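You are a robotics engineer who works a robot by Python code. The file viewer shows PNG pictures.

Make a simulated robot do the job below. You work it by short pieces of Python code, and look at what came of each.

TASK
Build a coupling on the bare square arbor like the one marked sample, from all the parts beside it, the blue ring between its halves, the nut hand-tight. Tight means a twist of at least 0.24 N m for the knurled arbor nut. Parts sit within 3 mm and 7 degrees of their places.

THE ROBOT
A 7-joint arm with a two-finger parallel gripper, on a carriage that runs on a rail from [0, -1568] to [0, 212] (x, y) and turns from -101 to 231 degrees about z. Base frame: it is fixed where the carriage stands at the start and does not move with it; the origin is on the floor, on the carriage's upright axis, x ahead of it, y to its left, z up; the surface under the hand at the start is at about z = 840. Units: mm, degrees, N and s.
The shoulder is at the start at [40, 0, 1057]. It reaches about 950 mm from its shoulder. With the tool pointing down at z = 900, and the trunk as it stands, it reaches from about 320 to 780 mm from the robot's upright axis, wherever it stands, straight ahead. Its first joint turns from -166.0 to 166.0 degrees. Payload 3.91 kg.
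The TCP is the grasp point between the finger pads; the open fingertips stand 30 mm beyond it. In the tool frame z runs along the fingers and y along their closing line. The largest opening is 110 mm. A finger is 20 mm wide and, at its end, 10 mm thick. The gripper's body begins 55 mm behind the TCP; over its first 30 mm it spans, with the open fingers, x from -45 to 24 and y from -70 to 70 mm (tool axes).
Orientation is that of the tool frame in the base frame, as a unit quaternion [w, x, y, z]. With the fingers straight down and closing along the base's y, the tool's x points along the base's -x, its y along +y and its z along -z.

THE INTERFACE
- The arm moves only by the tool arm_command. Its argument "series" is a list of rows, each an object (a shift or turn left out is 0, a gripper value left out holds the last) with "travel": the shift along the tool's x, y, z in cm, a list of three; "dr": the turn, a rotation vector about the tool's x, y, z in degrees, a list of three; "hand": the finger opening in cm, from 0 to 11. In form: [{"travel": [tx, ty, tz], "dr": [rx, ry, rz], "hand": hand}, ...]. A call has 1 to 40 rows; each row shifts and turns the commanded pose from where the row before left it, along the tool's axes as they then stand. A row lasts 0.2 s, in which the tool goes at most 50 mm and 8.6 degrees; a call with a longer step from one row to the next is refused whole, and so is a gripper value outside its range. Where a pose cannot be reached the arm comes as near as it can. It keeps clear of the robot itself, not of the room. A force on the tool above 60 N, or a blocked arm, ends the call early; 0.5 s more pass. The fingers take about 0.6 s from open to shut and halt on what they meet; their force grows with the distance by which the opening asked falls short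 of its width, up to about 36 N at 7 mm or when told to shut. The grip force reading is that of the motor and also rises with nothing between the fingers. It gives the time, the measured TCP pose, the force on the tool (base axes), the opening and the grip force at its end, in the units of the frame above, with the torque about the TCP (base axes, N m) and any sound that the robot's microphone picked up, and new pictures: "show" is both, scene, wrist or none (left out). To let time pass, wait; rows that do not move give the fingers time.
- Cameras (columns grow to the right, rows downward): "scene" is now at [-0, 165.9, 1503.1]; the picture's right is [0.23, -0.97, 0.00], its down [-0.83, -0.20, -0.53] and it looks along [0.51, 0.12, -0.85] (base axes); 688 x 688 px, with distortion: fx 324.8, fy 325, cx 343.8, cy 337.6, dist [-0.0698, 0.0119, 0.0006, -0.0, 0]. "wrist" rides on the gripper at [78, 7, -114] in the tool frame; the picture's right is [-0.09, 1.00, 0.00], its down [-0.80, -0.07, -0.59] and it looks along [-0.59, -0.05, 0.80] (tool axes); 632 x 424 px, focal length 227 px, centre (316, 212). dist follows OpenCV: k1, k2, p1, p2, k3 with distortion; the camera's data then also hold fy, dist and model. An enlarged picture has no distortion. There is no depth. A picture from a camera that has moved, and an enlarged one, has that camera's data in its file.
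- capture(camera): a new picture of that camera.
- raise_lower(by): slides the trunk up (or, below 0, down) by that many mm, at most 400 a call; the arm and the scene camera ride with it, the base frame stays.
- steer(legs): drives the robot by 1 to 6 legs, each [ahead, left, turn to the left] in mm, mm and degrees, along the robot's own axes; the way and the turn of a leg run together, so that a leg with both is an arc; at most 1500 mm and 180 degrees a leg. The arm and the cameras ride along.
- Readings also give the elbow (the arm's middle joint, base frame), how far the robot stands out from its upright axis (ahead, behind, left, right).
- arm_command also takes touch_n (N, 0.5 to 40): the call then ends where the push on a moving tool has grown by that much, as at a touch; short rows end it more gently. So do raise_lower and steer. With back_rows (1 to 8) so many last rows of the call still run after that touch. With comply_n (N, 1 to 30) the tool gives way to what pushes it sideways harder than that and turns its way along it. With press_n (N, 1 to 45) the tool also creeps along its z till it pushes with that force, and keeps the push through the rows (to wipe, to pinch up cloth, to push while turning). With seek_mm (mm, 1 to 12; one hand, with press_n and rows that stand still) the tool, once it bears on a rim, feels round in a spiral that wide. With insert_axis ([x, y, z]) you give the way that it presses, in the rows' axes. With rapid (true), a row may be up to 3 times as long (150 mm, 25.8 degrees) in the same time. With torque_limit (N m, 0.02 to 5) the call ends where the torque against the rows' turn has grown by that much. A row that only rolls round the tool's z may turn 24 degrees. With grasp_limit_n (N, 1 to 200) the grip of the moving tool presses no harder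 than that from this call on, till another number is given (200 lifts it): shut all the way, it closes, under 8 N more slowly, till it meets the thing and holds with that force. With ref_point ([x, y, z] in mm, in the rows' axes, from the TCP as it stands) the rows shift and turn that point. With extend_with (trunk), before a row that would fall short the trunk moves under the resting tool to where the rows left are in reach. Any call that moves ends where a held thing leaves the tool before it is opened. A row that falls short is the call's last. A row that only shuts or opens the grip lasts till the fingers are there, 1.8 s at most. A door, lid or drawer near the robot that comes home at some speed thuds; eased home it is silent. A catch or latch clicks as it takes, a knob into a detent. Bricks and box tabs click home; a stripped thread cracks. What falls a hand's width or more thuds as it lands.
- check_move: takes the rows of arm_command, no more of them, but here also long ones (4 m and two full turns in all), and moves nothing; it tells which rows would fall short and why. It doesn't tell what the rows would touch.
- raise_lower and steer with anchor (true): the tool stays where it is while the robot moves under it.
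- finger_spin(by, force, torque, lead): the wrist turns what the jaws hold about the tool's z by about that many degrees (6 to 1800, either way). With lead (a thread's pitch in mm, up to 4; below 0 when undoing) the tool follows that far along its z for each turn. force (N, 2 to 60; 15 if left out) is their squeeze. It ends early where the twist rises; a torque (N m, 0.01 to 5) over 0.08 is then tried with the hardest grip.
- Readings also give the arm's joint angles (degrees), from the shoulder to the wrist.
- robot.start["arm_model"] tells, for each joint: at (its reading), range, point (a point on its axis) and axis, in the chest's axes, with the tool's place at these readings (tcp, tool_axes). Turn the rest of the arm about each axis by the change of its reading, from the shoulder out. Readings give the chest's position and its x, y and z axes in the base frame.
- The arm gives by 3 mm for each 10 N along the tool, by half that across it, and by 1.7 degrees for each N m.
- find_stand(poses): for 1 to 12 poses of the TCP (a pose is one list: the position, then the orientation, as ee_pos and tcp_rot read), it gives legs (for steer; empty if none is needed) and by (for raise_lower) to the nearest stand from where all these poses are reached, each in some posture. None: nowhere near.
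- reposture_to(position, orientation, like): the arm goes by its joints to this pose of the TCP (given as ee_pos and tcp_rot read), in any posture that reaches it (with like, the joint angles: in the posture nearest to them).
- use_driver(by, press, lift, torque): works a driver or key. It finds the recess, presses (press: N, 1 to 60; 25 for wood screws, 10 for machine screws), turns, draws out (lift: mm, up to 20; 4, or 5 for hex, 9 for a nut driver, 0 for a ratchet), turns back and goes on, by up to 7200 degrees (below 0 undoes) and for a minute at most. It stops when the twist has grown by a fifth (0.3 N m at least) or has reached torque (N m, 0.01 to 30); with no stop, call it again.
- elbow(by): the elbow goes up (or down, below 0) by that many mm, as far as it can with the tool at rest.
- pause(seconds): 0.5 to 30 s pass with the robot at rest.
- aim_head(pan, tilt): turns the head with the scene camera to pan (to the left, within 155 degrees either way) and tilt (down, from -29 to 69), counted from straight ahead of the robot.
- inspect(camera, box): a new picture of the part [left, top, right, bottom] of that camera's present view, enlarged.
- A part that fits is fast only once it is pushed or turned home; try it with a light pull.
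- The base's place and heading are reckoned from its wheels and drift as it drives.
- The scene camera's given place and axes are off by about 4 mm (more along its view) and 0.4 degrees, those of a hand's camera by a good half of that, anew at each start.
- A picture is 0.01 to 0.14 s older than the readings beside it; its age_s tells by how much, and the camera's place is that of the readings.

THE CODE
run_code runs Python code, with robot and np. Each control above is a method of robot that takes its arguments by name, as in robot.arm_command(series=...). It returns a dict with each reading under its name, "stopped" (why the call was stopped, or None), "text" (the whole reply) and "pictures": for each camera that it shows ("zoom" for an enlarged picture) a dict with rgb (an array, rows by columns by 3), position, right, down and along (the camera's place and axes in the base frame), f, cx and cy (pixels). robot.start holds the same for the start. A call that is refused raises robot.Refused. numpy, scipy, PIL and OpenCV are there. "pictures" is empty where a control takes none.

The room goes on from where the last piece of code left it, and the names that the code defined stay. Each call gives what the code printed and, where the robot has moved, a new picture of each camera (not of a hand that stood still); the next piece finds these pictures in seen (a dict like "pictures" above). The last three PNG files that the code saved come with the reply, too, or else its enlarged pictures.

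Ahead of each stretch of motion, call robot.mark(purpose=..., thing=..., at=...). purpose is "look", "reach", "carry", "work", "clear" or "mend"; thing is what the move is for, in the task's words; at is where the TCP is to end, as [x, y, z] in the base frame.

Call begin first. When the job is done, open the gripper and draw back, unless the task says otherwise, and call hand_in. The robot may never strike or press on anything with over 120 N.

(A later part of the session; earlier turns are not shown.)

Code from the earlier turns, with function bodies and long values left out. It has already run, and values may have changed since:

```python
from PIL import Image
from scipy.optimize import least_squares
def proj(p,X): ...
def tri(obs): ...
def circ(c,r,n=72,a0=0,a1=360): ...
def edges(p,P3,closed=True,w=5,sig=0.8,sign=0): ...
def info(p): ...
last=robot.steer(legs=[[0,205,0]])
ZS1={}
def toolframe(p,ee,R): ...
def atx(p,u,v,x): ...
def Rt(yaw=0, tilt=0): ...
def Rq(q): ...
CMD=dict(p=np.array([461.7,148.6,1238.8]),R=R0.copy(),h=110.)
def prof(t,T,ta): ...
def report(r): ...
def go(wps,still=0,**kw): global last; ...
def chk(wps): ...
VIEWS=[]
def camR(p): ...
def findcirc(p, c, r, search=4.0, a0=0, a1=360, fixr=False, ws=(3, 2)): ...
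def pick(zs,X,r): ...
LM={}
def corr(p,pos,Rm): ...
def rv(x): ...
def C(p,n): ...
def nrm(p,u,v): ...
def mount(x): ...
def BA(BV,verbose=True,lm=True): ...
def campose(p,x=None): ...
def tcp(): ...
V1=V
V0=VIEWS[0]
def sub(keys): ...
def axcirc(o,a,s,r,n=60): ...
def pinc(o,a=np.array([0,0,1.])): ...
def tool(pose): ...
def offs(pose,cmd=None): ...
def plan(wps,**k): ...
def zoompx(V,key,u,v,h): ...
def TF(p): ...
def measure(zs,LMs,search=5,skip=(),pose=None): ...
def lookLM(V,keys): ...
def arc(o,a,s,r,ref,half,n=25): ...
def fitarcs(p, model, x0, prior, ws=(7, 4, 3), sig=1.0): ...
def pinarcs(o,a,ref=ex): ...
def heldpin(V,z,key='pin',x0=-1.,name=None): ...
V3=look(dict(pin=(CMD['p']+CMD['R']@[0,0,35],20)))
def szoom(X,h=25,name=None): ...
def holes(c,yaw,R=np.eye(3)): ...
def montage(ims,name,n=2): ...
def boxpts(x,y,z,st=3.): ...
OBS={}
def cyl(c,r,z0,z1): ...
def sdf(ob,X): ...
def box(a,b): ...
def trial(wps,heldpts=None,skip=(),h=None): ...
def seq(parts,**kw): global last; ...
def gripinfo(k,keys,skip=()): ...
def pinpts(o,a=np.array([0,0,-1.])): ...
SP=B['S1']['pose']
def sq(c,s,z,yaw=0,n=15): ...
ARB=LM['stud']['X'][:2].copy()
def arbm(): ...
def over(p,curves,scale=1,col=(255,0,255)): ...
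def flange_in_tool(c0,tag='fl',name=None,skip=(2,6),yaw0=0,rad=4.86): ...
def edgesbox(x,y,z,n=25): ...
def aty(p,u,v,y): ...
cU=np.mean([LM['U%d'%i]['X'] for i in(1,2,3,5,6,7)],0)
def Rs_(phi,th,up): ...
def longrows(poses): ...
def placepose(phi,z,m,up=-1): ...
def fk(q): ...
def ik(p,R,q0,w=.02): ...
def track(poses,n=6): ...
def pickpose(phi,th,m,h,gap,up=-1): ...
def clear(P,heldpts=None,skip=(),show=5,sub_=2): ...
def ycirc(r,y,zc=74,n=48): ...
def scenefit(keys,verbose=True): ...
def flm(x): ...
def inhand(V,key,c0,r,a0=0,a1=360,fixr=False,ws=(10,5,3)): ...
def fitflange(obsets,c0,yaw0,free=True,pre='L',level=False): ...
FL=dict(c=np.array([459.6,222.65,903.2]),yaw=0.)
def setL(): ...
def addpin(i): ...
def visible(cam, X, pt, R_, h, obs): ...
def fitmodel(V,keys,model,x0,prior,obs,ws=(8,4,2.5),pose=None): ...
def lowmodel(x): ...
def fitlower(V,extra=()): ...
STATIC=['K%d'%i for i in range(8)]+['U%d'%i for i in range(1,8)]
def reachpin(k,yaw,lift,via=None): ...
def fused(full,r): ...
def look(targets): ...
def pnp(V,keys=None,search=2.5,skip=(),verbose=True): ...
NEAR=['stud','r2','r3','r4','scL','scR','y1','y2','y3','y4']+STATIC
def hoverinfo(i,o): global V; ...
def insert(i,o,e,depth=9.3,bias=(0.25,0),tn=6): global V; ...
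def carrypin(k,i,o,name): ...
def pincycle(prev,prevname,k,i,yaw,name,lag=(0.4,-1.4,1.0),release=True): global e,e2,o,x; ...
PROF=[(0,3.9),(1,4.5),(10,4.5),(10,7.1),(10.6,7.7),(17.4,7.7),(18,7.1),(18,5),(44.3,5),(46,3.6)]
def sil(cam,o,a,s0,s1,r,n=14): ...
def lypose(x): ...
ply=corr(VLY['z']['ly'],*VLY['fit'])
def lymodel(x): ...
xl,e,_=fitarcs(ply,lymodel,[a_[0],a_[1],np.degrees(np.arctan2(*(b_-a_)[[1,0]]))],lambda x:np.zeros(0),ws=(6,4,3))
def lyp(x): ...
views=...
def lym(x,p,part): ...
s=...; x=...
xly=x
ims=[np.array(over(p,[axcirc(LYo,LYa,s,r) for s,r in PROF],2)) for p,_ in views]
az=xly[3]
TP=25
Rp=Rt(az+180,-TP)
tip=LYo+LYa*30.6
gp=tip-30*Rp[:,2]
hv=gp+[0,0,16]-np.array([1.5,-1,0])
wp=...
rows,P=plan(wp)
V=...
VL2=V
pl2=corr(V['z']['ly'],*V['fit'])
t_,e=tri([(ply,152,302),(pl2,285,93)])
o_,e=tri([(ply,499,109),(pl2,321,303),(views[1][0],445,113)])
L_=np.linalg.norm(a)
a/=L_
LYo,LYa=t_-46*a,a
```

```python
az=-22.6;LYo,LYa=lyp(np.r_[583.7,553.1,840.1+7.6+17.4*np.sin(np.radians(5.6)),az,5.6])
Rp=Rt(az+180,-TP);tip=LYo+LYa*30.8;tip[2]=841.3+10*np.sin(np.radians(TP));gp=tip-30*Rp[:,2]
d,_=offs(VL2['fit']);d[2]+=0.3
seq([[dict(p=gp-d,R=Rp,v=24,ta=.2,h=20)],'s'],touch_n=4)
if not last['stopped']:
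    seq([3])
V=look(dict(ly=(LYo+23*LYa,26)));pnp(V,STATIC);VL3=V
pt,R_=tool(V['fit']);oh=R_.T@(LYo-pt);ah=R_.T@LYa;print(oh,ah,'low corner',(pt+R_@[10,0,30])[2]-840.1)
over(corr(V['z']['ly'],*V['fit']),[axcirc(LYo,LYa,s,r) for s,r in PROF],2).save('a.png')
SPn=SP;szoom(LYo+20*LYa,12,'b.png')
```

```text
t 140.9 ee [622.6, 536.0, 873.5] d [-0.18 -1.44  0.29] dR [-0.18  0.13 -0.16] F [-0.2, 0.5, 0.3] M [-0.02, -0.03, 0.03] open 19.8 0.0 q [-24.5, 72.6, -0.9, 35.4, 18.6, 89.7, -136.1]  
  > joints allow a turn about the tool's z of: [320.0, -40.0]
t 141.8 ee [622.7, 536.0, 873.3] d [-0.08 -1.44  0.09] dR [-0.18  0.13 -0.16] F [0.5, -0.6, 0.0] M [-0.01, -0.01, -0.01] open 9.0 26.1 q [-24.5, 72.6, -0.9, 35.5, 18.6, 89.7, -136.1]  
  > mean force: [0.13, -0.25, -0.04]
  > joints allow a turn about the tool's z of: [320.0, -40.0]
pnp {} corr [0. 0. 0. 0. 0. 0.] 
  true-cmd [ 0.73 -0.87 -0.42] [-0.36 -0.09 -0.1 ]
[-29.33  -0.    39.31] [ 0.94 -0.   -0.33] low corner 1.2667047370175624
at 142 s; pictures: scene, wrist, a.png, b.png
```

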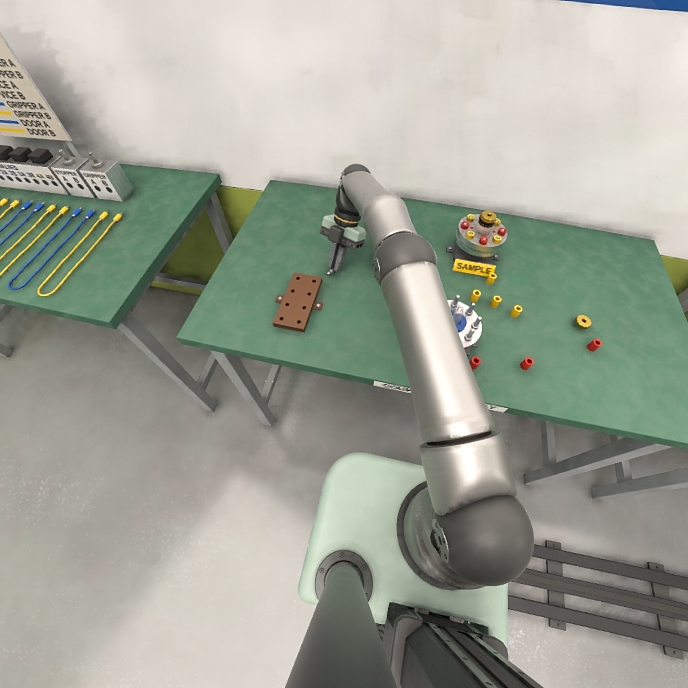

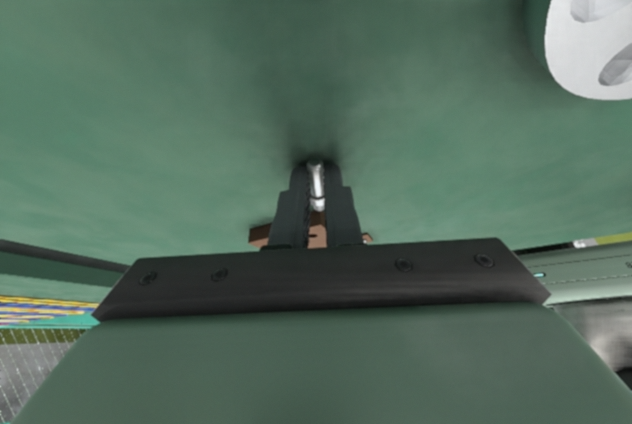

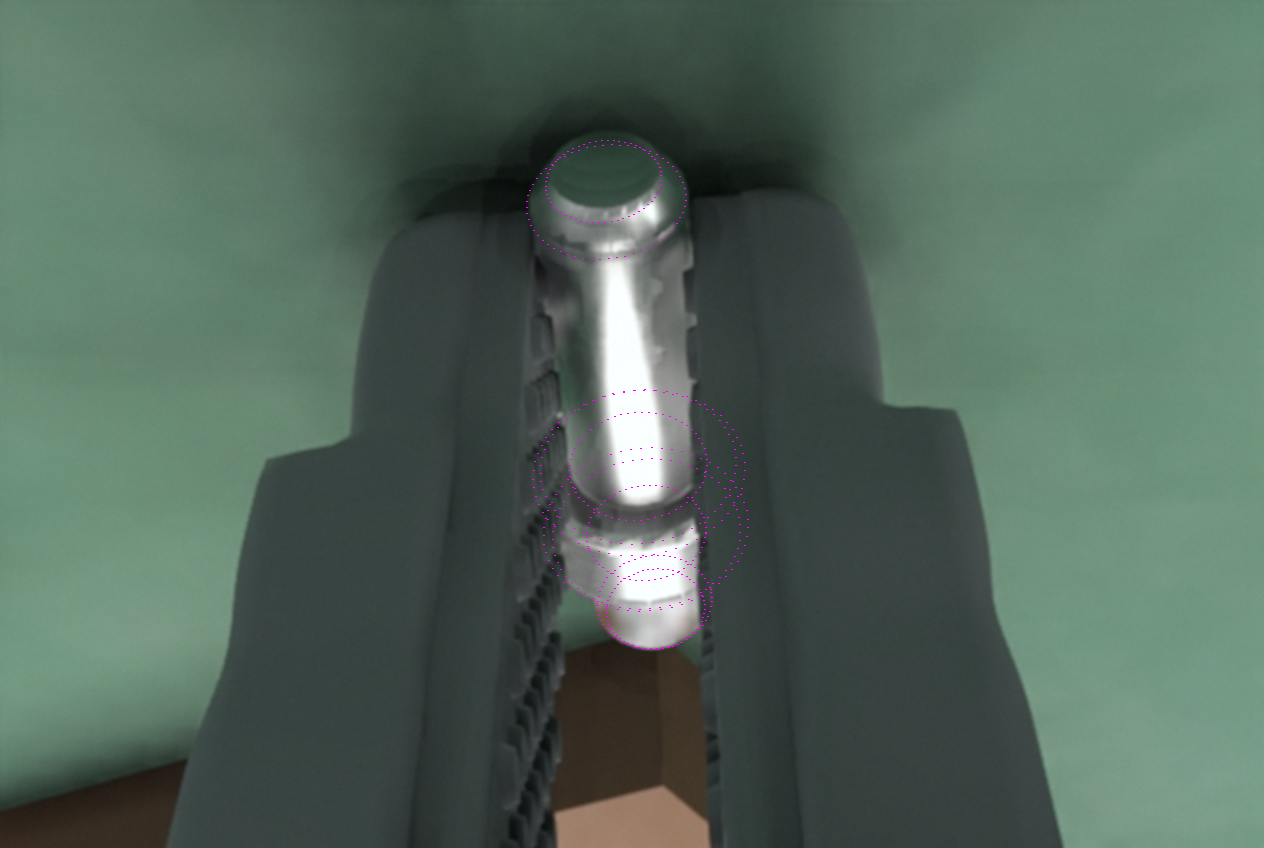

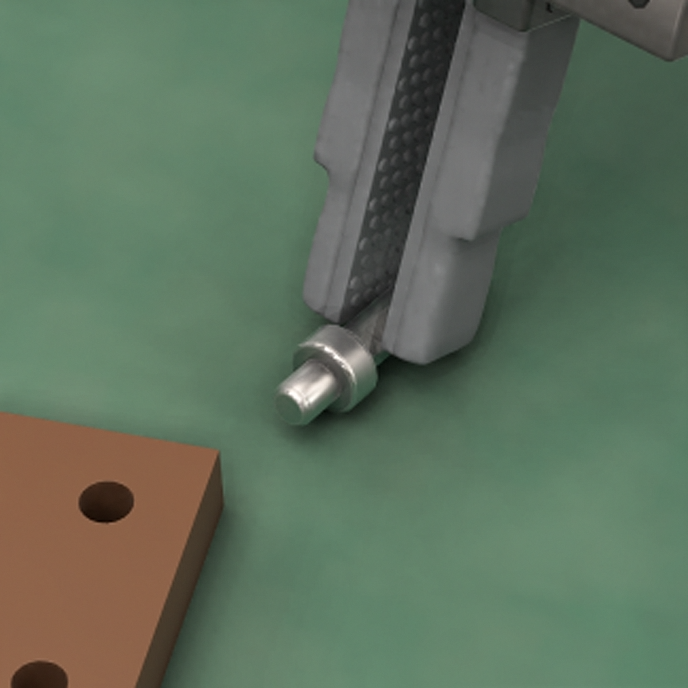

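```python
OBS.pop('ly')
oh=np.array([-28.95,-0.25,39.9]);tl=np.degrees(np.arctan2(ah[0],-ah[2]));print(tl)
PSI=-62;Ri=Rt(PSI+180,tl);print(Ri@ah)
hole=LM['L3']['X'];hv=hole+[0,0,5.5]-Ri@oh-np.array([0.8,-0.3,0.3])
wp=[dict(p=CMD['p']+[-10,0,45],v=130),dict(p=hv+[-12,22,32],R=Ri,ov=.45,w=39),dict(p=hv+[0,0,14],v=60,ov=.7),dict(p=hv,v=40,ov=.3)]
rows,P=plan(wp);chk(wp)
if clear([(a_,b_,10) for a_,b_,c_ in P[1:]],pinpts(oh,ah),skip=[('held','table')],show=6)>4.5:
    robot.mark(purpose='carry',thing='the eighth pin',at=(hv-[0,0,15]).tolist())
    seq([wp]);print(last['elbow'])
    V=look(dict(pin=(CMD['p']+CMD['R']@(oh+20*ah),24),fl=(FL['c'],68)));pnp(V,NEAR)
    pt,R_=tool(V['fit']);foot=pt+R_@oh;ax=R_@ah
    x=fitlower(V,[cyl(foot,4.7,foot[2],foot[2]+10),cyl(foot,7.8,foot[2]+10,foot[2]+46)])
    hole=holes(x[:3],x[3])[3];e=foot-hole;print('foot - hole',e,ax)
    over(corr(V['z']['pin'],*V['fit']),[circ(hole,4.86)]+[axcirc(foot,ax,s,r) for s,r in((-.3,4),(10.6,7.7),(17.4,7.7),(46,3.6))],2).save('a.png')
    over(corr(V['z']['fl'],*V['fit']),lowmodel(x),2).save('c.png')
    szoom(foot+[0,0,15],18,'b.png')
```

```text
70.82101469220564
[0. 0. 1.]
23 every row is in reach
clearance [(('held', 'lower'), 5.3), (('held', 'rack'), 17.0), (('held', 'ring'), 17.3), (('finger', 'in2'), 19.2), (('finger', 'table'), 21.3), (('finger', 'in4'), 22.0)]
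t 146.9 ee [410.6, 282.9, 948.7] d [ 0.96  0.14 -0.3 ] dR [ 0.11  0.44 -0.17] F [-0.6, -0.1, -0.4] M [0.0, 0.0, -0.02] open 9.0 25.7 q [-92.9, 56.8, -61.0, 130.8, -34.9, 38.8, -47.0]  
  > joints allow a turn about the tool's z of: [130.0, -150.0]
[57.7, 532.6, 1250.5]
pnp {'stud': 0.6, 'r2': 0.2, 'r3': 0.2, 'y1': 0.5, 'y3': 0.1, 'y4': 0.2, 'U5': 0.3, 'U6': 0.1, 'U7': 0.2} corr [ 0.36  0.33 -0.33 -0.1   0.12 -0.05] 
  true-cmd [ 1.16 -0.1  -0.96] [-0.03  0.49 -0.23]
lower [459.46 222.85 903.56   0.37] e 0.28 103
foot - hole [-0.07 -0.15  3.92] [0.01 0.   1.  ]
at 147 s; pictures: scene, wrist, a.png, c.png, b.png
```

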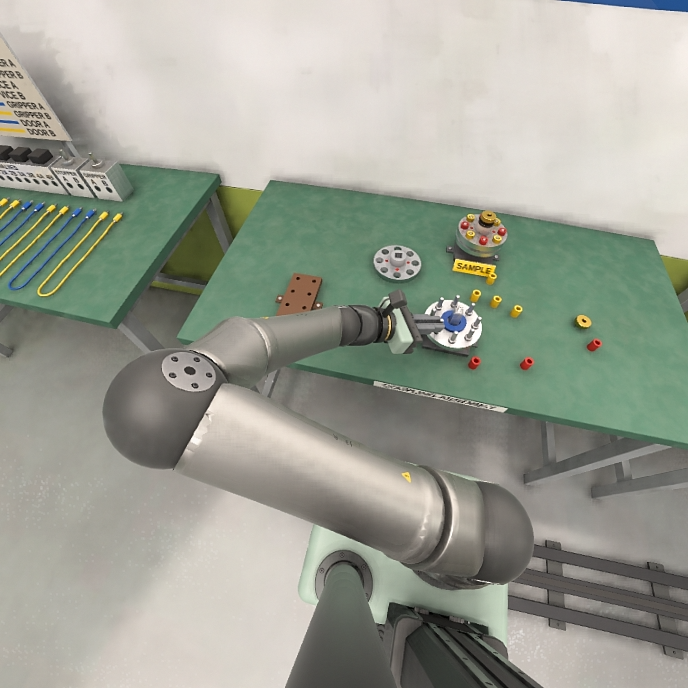

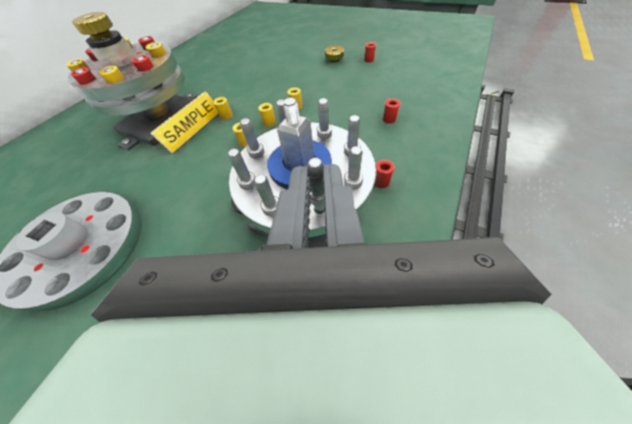

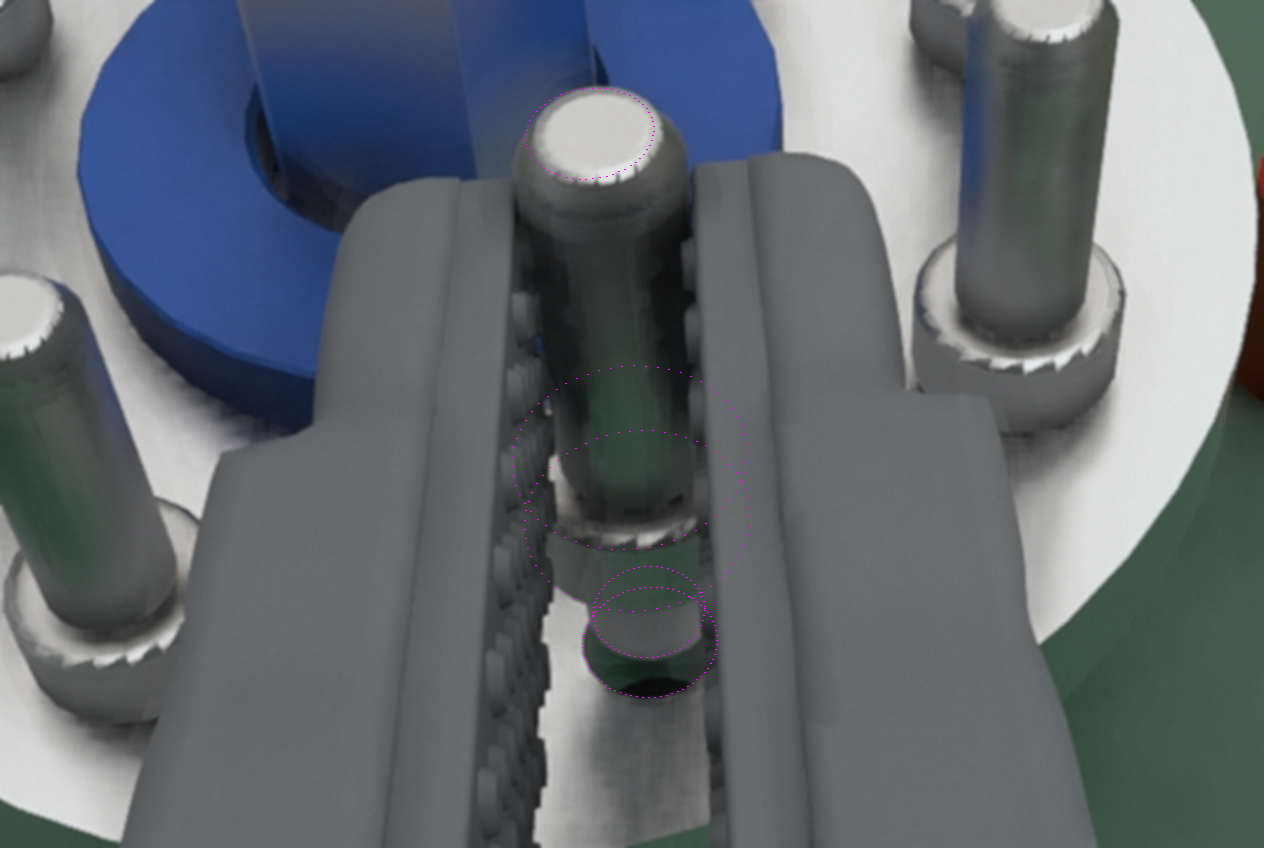

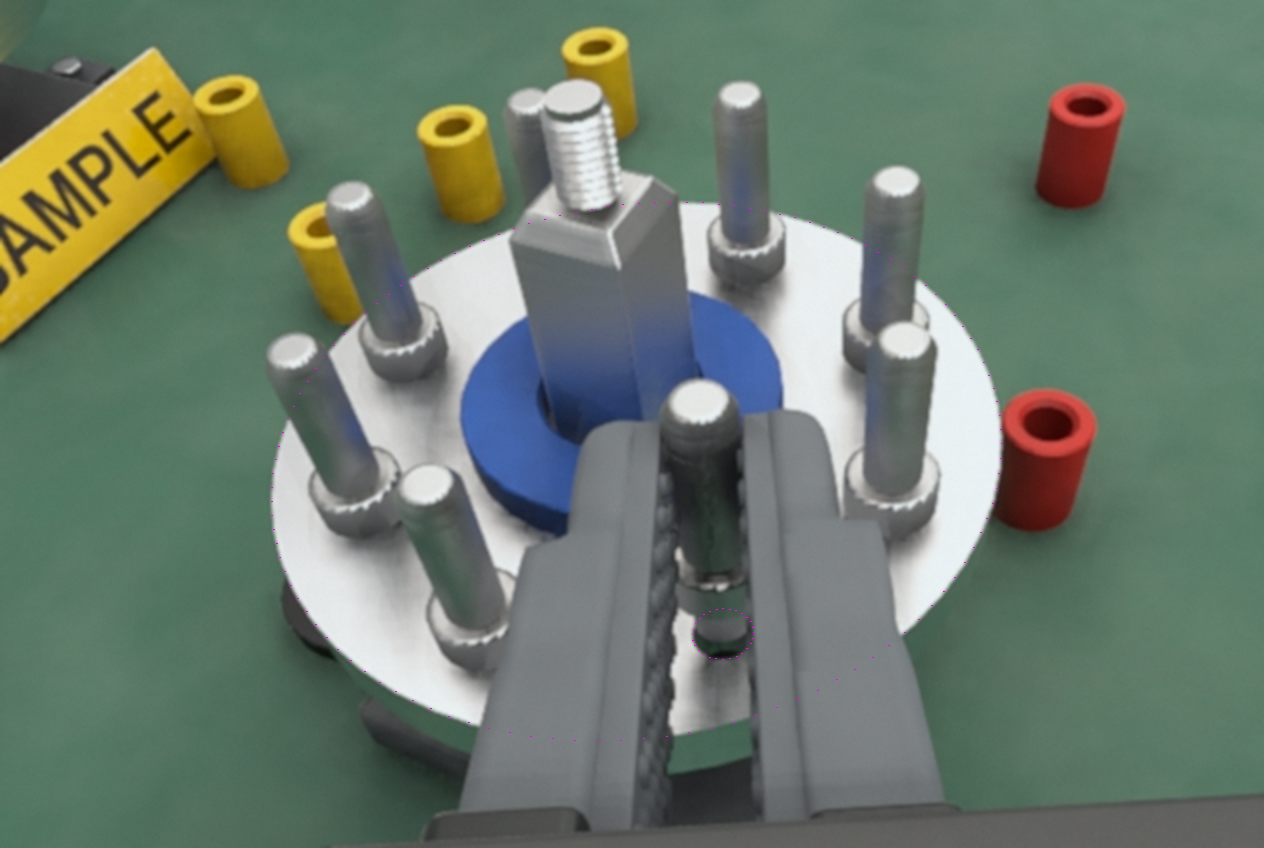

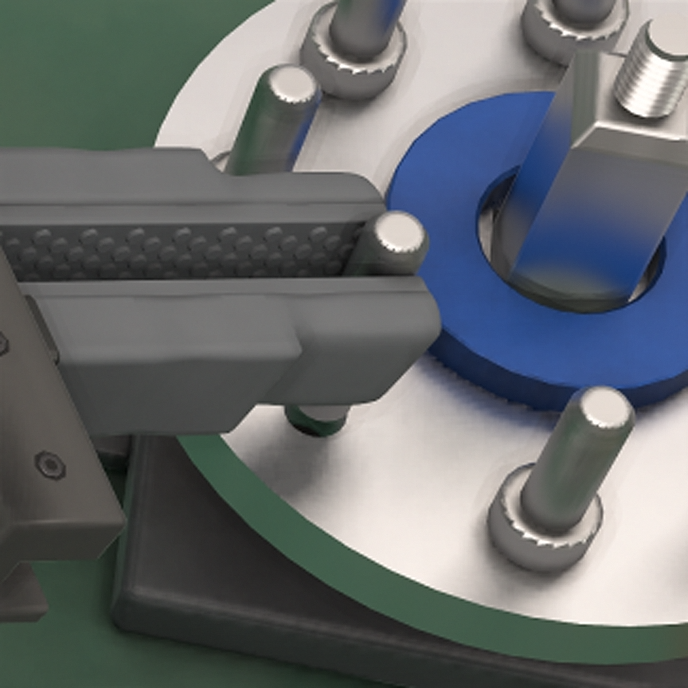

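```python
p1=CMD['p']+[0,0.15,-2.4]
seq([[dict(p=p1,v=20,ta=.15),dict(p=p1+[0,0,-11.3],v=14,ta=.2,ov=.05)],'s'],touch_n=4.5)
V=look(dict(pin=(CMD['p']+CMD['R']@(oh+20*ah),24),fl=(FL['c'],68)));pnp(V,NEAR)
pt,R_=tool(V['fit']);foot=pt+R_@oh;ax=R_@ah
x=fitlower(V,[cyl(foot,7.8,foot[2],foot[2]+46)])
hole=holes(x[:3],FL['yaw'])[3];print('foot - hole',foot-hole)
over(corr(V['z']['pin'],*V['fit']),[axcirc(foot,ax,s,r) for s,r in((10.6,7.7),(17.4,7.7),(46,3.6))],2).save('a.png')
szoom(foot+[0,0,15],18,'b.png')
```

```text
t 148.7 ee [411.3, 283.5, 936.6] d [1.66 0.59 1.3 ] dR [ 0.11  0.44 -0.17] F [0.9, -0.5, -0.7] M [0.0, -0.03, 0.01] open 9.0 26.1 q [-92.0, 58.4, -59.5, 130.5, -34.4, 37.9, -45.8]  
  > joints allow a turn about the tool's z of: [140.0, -150.0]
pnp {'stud': 0.5, 'r2': 0.3, 'y3': 0.1, 'U5': 0.5, 'U6': 0.0, 'U7': 0.3} corr [ 0.37 -0.   -0.2  -0.02  0.12 -0.1 ] 
  true-cmd [ 1.27 -0.21  0.12] [-0.04  0.51 -0.23]
lower [459.45 222.86 903.59   0.36] e 0.26 81
foot - hole [ 0.02 -0.14 -8.72]
at 149 s; pictures: scene, wrist, a.png, b.png
```

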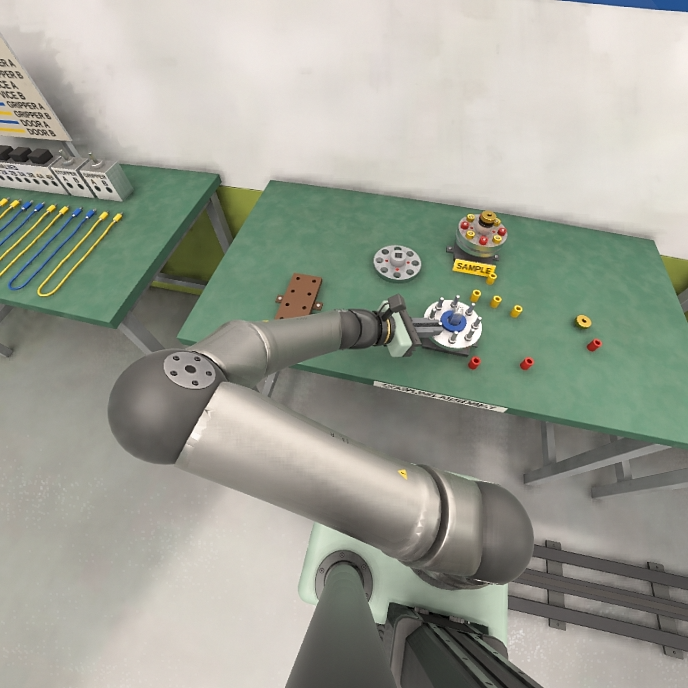

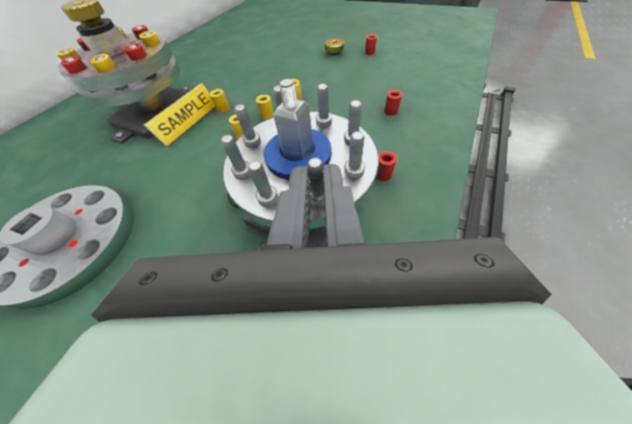

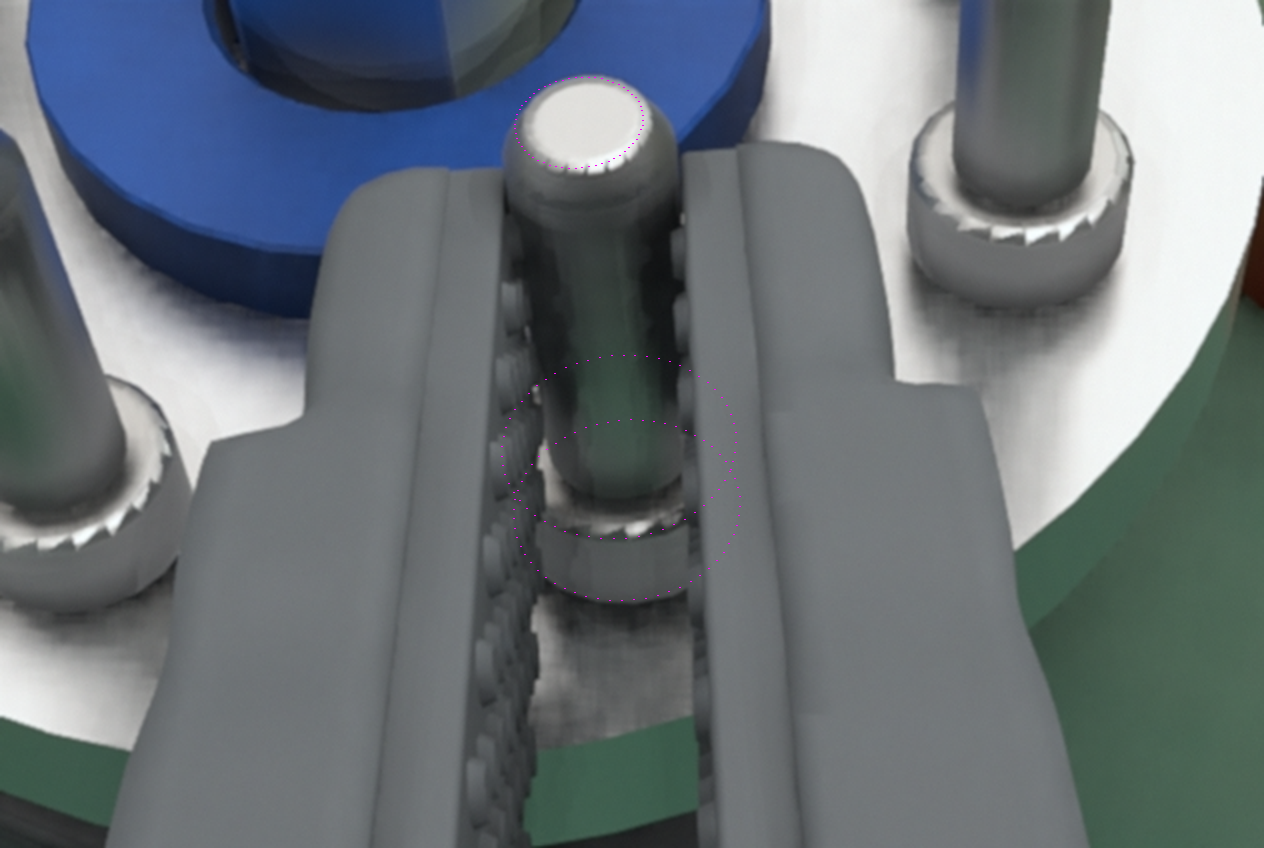

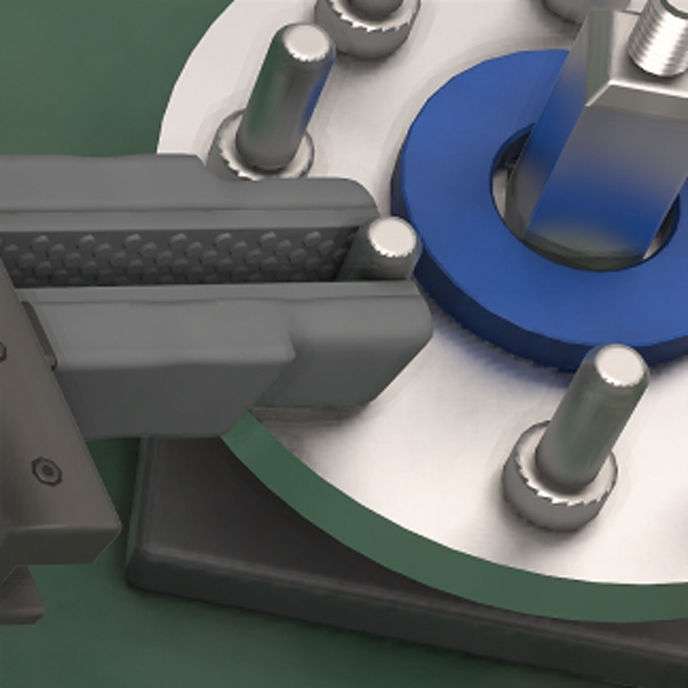

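```python
robot.mark(purpose='clear',thing='the eighth pin',at=CMD['p'].tolist())
seq([19]);addpin(3)
FL['c']=np.array([459.47,222.6,903.5]);FL['yaw']=0.36;setL()
V=look(dict(fl=(FL['c']+[0,0,10],66)));V['fit']=VIEWS[-2]['fit']
over(corr(V['z']['fl'],*V['fit']),[c for i in range(8) for c in(circ(LM['L%d'%i]['X']+[0,0,36],3.6,30),circ(LM['L%d'%i]['X']+[0,0,.6],7.7,40))],2).save('b.png')
OBS['upper']=cyl(cU,66,840,855.2);OBS['uhub']=cyl(cU,21,840,879.2)
hv=np.array([*cU[:2],918])-[1.3,-.8,0]
wp=[dict(p=CMD['p']-14*CMD['R'][:,2]+[0,0,38],v=100),dict(p=hv+[0,0,45],R=Rt(42),h=58,ov=.3,w=39),dict(p=hv,v=90,ov=.55)]
rows,P=plan(wp);chk(wp);clear(P[:5],show=2)
if clear(P[3:])>6:
    robot.mark(purpose='reach',thing='upper half',at=[*cU[:2],889])
    seq([wp]);print(last['elbow'])
    V=look(dict(hub=([*cU[:2],875],26),fl=(cU,68)));pnp(V,STATIC)
    yU=np.mean([(np.degrees(np.arctan2(*(LM['U%d'%i]['X']-cU)[[1,0]]))-45*i)%360 for i in range(1,8)]);print(yU)
    over(corr(V['z']['hub'],*V['fit']),[circ([*cU[:2],879.15],21),sq(cU,20,879.15,yU)],2).save('a.png')
```

```text
t 149.3 ee [411.1, 283.4, 936.6] d [1.46 0.49 1.3 ] dR [ 0.12 -0.04 -0.13] F [-0.1, 0.5, -0.4] M [0.03, 0.02, 0.0] open 18.7 0.2 q [-92.2, 58.7, -59.6, 130.6, -34.3, 37.7, -45.3]  
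  > mean force: [0.18, -0.04, 0.01]
  > joints allow a turn about the tool's z of: [140.0, -150.0]
22 every row is in reach
clearance [(('finger', 'in3'), 3.8), (('finger', 'ic3'), 7.2)]
clearance [(('finger', 'uhub'), 11.0), (('finger', 'in2'), 15.9), (('finger', 'in3'), 18.1), (('finger', 'upper'), 32.8), (('finger', 'ic2'), 36.1)]
t 154.0 ee [667.9, 373.1, 918.2] d [ 0.02 -0.71  0.2 ] dR [ 0.17  0.19 -0.16] F [0.1, 0.0, -0.2] M [-0.01, 0.02, -0.04] open 57.7 0.0 q [-33.8, 55.8, -35.9, 68.9, 32.4, 65.2, -45.1]  
  > joints allow a turn about the tool's z of: [230.0, -170.0]
[329.3, 371.7, 1243.6]
pnp {'K0': 0.2, 'K1': 0.6, 'U1': 1.0, 'U4': 0.3, 'U5': 0.4, 'U6': 0.3} corr [ 0.17 -0.55  0.19  0.06  0.07  0.08] 
  true-cmd [-0.32 -2.12 -0.76] [ 0.11  0.21 -0.15]
6.8949139969951805
at 154 s; pictures: scene, wrist, b.png, a.png
```

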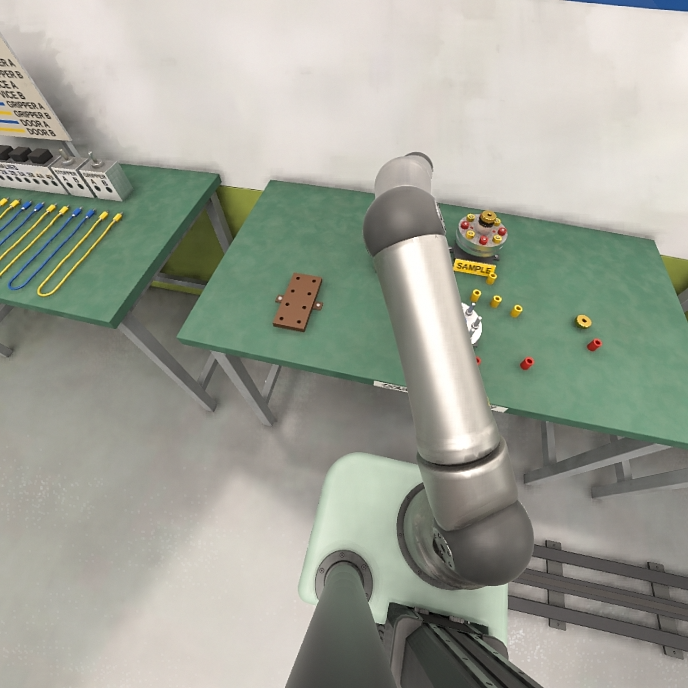

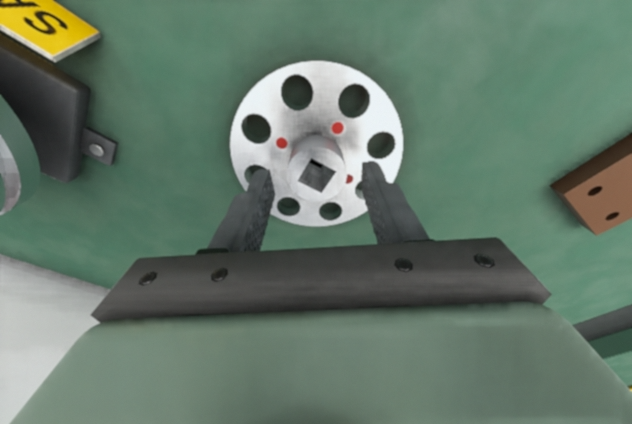

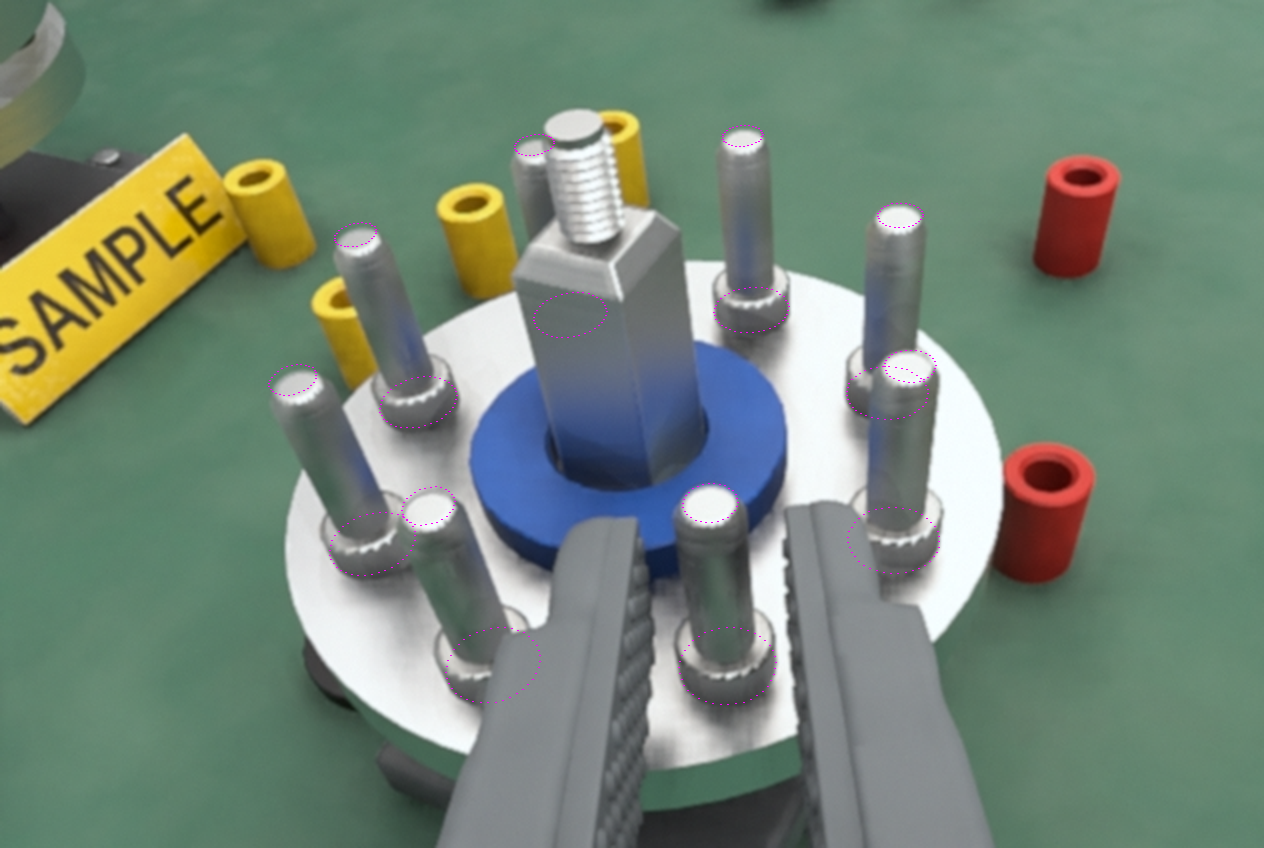

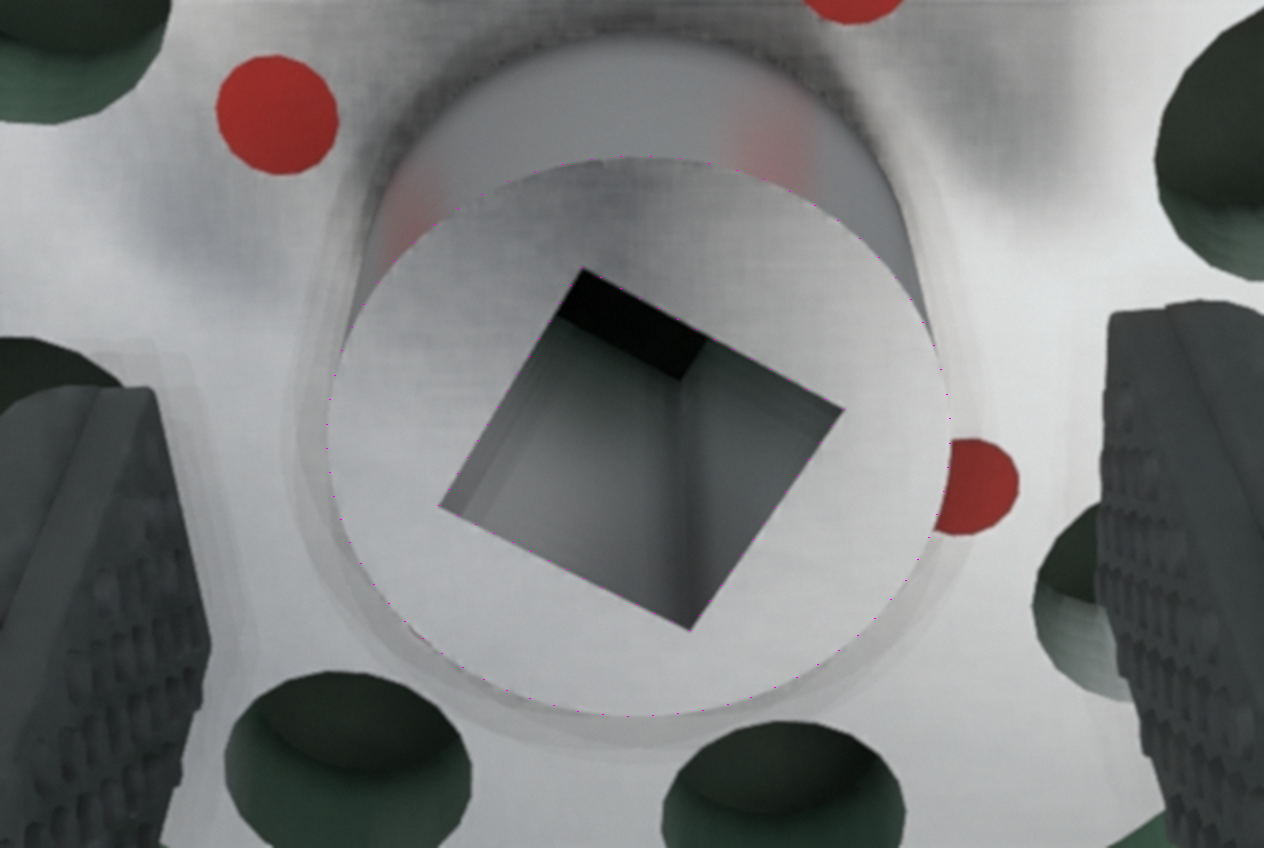

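```python
d,_=offs(V['fit']);d=d+[0.2,0.2,0.3]
seq([[dict(p=np.array([*cU[:2],889])-d,v=70,h=52)],'s',30,'s'])
V=look(dict(hub=([*cU[:2],875],26),fl=(cU,68)));pnp(V,['K0','K1'])
def upmodel(x):
    Rf=rv([x[4],x[5],0]);c=x[:3];H=holes([0,0,0],x[3])
    return [q@Rf.T+c for q in[circ([0,0,0],65.92,120)]+[circ(H[i],10.72,40) for i in range(8)]+[circ([0,0,24],20.95,60)]]
def fitupper(V,c0,yaw0,extra=(),zs=1.):
    x,e,n=fitmodel(V,['fl','hub'],upmodel,[*c0,yaw0,0,0],lambda x:np.r_[(x[2]-c0[2])/zs,x[4:]/1.],[cyl(c0,19.5,c0[2],c0[2]+22.5)]+list(extra))
    print('upper',x,'e',round(e,2),n);return x
x=fitupper(V,cU,yU)
pt,R_=tool(V['fit']);oU=R_.T@(x[:3]-pt);RU=R_.T@rv([x[4],x[5],0])@rv([0,0,x[3]]);print(oU)
assert 40<last['opening']<43
for k in STATIC:
    if k[0]=='U': LM.pop(k)
LM.pop('U0');STATIC=[k for k in STATIC if k in LM];NEAR=[k for k in NEAR if k in LM]
OBS.pop('upper');OBS.pop('uhub')
HU=np.vstack([np.c_[circ([0,0,0],r,48)[:,:2]+oU[:2],np.full(48,oU[2]+z)] for r,z in((66,0),(66,15),(55,15),(44,15),(33,15),(22,15),(14,15))])
Ra=Rt(42-x[3]+0.2)
tg=np.array([*ARB,969.5+15.1])-Ra@oU-[1.1,-1.0,0]
wp=[dict(p=[*CMD['p'][:2],1026],v=160,ta=.6),dict(p=[tg[0],tg[1],1026],R=Ra,v=170,ta=.6,ov=.85),dict(p=tg,v=30,ta=.3,ov=.2)]
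rows,P=plan(wp)
if clear([(a_,b_,42) for a_,b_,c_ in P[1:]],HU,skip=[('held','table')])>6:
    robot.mark(purpose='carry',thing='upper half',at=[*ARB,959.5])
    seq([wp,'s'])
    V=look(dict(hub=([*ARB,1000],26),fl=([*ARB,985],68)))
    OBS['upper2']=cyl(ARB,67,969,985)
    pnp(V,[k for k in NEAR if k!='stud']);OBS.pop('upper2')
    pt,R_=tool(V['fit']);c0=pt+R_@oU;print('expected',c0)
    x=fitupper(V,c0,0.2);print('off arbor',x[:2]-ARB)
    over(corr(V['z']['fl'],*V['fit']),upmodel(x)+[circ(LM['L%d'%i]['X']+[0,0,36],3.6,30) for i in range(8)],2).save('a.png')
```

```text
t 155.9 ee [668.7, 374.1, 889.1] d [-0.6  -0.83 -0.36] dR [ 0.07  0.15 -0.16] F [0.3, 0.5, 0.0] M [-0.16, 0.22, -0.1] open 40.9 36.4 q [-33.3, 58.0, -34.6, 69.1, 33.0, 62.4, -45.3]  
  > mean force: [0.21, 0.03, 0.08]
  > joints allow a turn about the tool's z of: [230.0, -170.0]
pnp {} corr [0. 0. 0. 0. 0. 0.] 
  true-cmd [-0.18 -1.27 -1.67] [ 0.06  0.12 -0.18]
upper [668.57 373.14 855.01   6.89  -0.14  -0.02] e 0.58 450
[ 0.73 -0.09 32.78]
clearance [(('held', 'stud'), 8.5), (('held', 'arbor'), 20.6), (('finger', 'stud'), 26.1), (('held', 'in0'), 30.3), (('held', 'in7'), 30.3)]
t 159.7 ee [460.4, 223.4, 1017.2] d [ 0.96 -0.34 -0.18] dR [0.15 0.29 0.22] F [0.1, 0.8, -5.8] M [-0.03, 0.04, 0.01] open 40.9 35.8 q [-45.9, 18.0, -50.3, 116.7, 17.5, 53.3, -49.2]  
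  > joints allow a turn about the tool's z of: [260.0, -130.0]
pnp {'y1': 0.7, 'y3': 0.2, 'y4': 0.7} corr [ 0.41  0.02  0.12 -0.03 -0.02  0.07] 
  true-cmd [ 0.92  0.04 -0.32] [0.24 0.4  0.16]
expected [459.6  223.42 984.29]
upper [459.59 223.39 984.27   0.58   0.02   0.3 ] e 0.47 434
off arbor [-0.42  1.15]
at 160 s; pictures: scene, wrist, a.png
```

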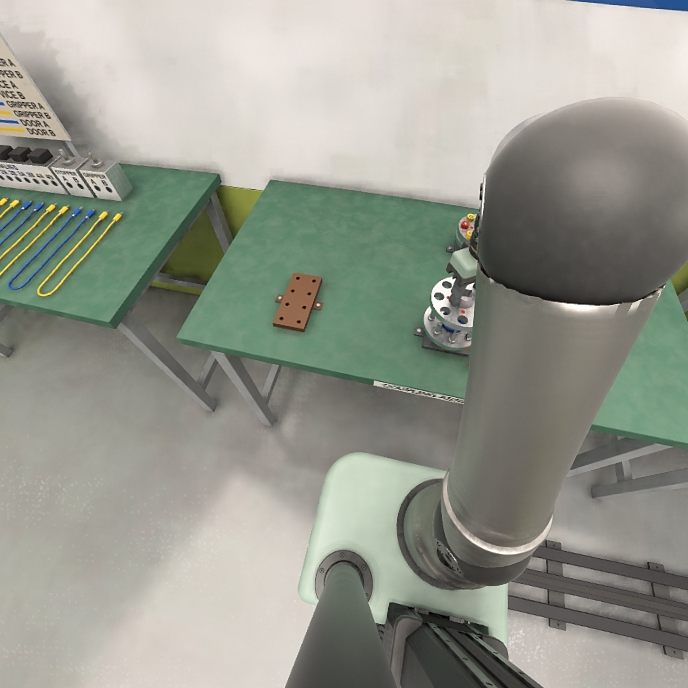

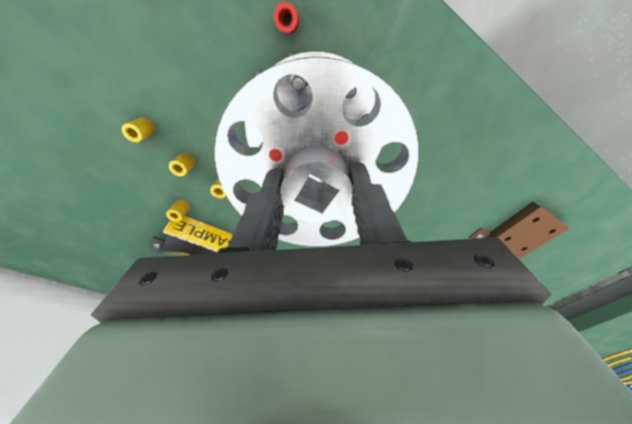

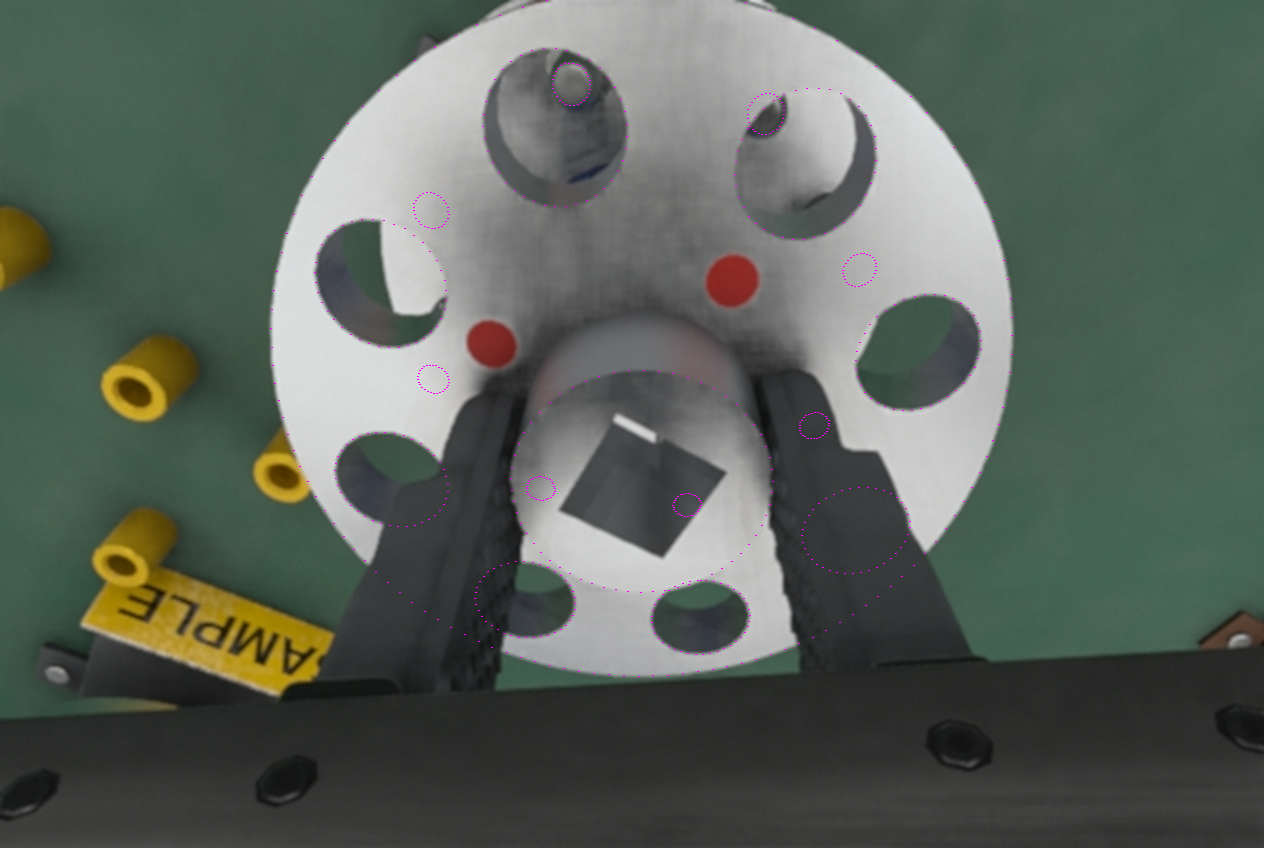

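```python
p1=CMD['p']+[-0.1,-0.8,-10]
seq([[dict(p=p1,R=rv([0,0,-0.2])@rv([0,-.25,0])@CMD['R'],v=25,ta=.2),dict(p=p1+[0,0,-44],v=25,ta=.2,ov=.2),dict(p=p1+[0,0,-49.3],v=9,ta=.2,ov=.2)],'s','s'],touch_n=8)
V=look(dict(hub=([*ARB,945],26),fl=([*ARB,926],68)))
OBS['upper2']=cyl(ARB,67,910,925.6);OBS['uhub2']=cyl(ARB,21,925,949.7)
pnp(V,[k for k in NEAR])
pt,R_=tool(V['fit']);c0=pt+R_@oU;print('expected',c0)
x=fitupper(V,c0,0.36,[OBS['in%d'%i] for i in range(8)]+[OBS['stud']]);print('off lower',x[:3]-FL['c'])
over(corr(V['z']['fl'],*V['fit']),upmodel(x)+[circ(LM['L%d'%i]['X']+[0,0,36],3.6,30) for i in range(8)],2).save('a.png')
```

```text
t 163.5 ee [460.4, 223.3, 960.9] d [1.06 0.36 0.  ] dR [ 0.14  0.18 -0.08] F [-0.4, -0.9, -2.8] M [-0.09, 0.01, 0.0] open 40.9 35.8 q [-40.7, 23.6, -45.2, 120.2, 23.9, 45.2, -54.3] STOP stopped in row 17: the force on the tool changed by as much as was asked; the commanded pose now lies on the row's line, as far along as the tool got
  > mean force: [-0.07, 0.23, 1.93]
  > joints allow a turn about the tool's z of: [260.0, -140.0]
  > stopped in row 17: the force on the tool changed by as much as was asked; the commanded pose now lies on the row's line, as far along as the tool got
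pnp {'stud': 0.1, 'y2': 0.2, 'y3': 0.1, 'y4': 0.2} corr [-0.01  0.29  0.21 -0.02 -0.01  0.01] 
  true-cmd [ 1.55 -0.02 -0.74] [ 0.23  0.28 -0.12]
expected [460.33 222.56 927.38]
upper [460.3  222.53 927.38   0.1    0.02  -0.07] e 0.46 424
off lower [ 0.83 -0.07 23.88]
at 164 s; pictures: scene, wrist, a.png
```

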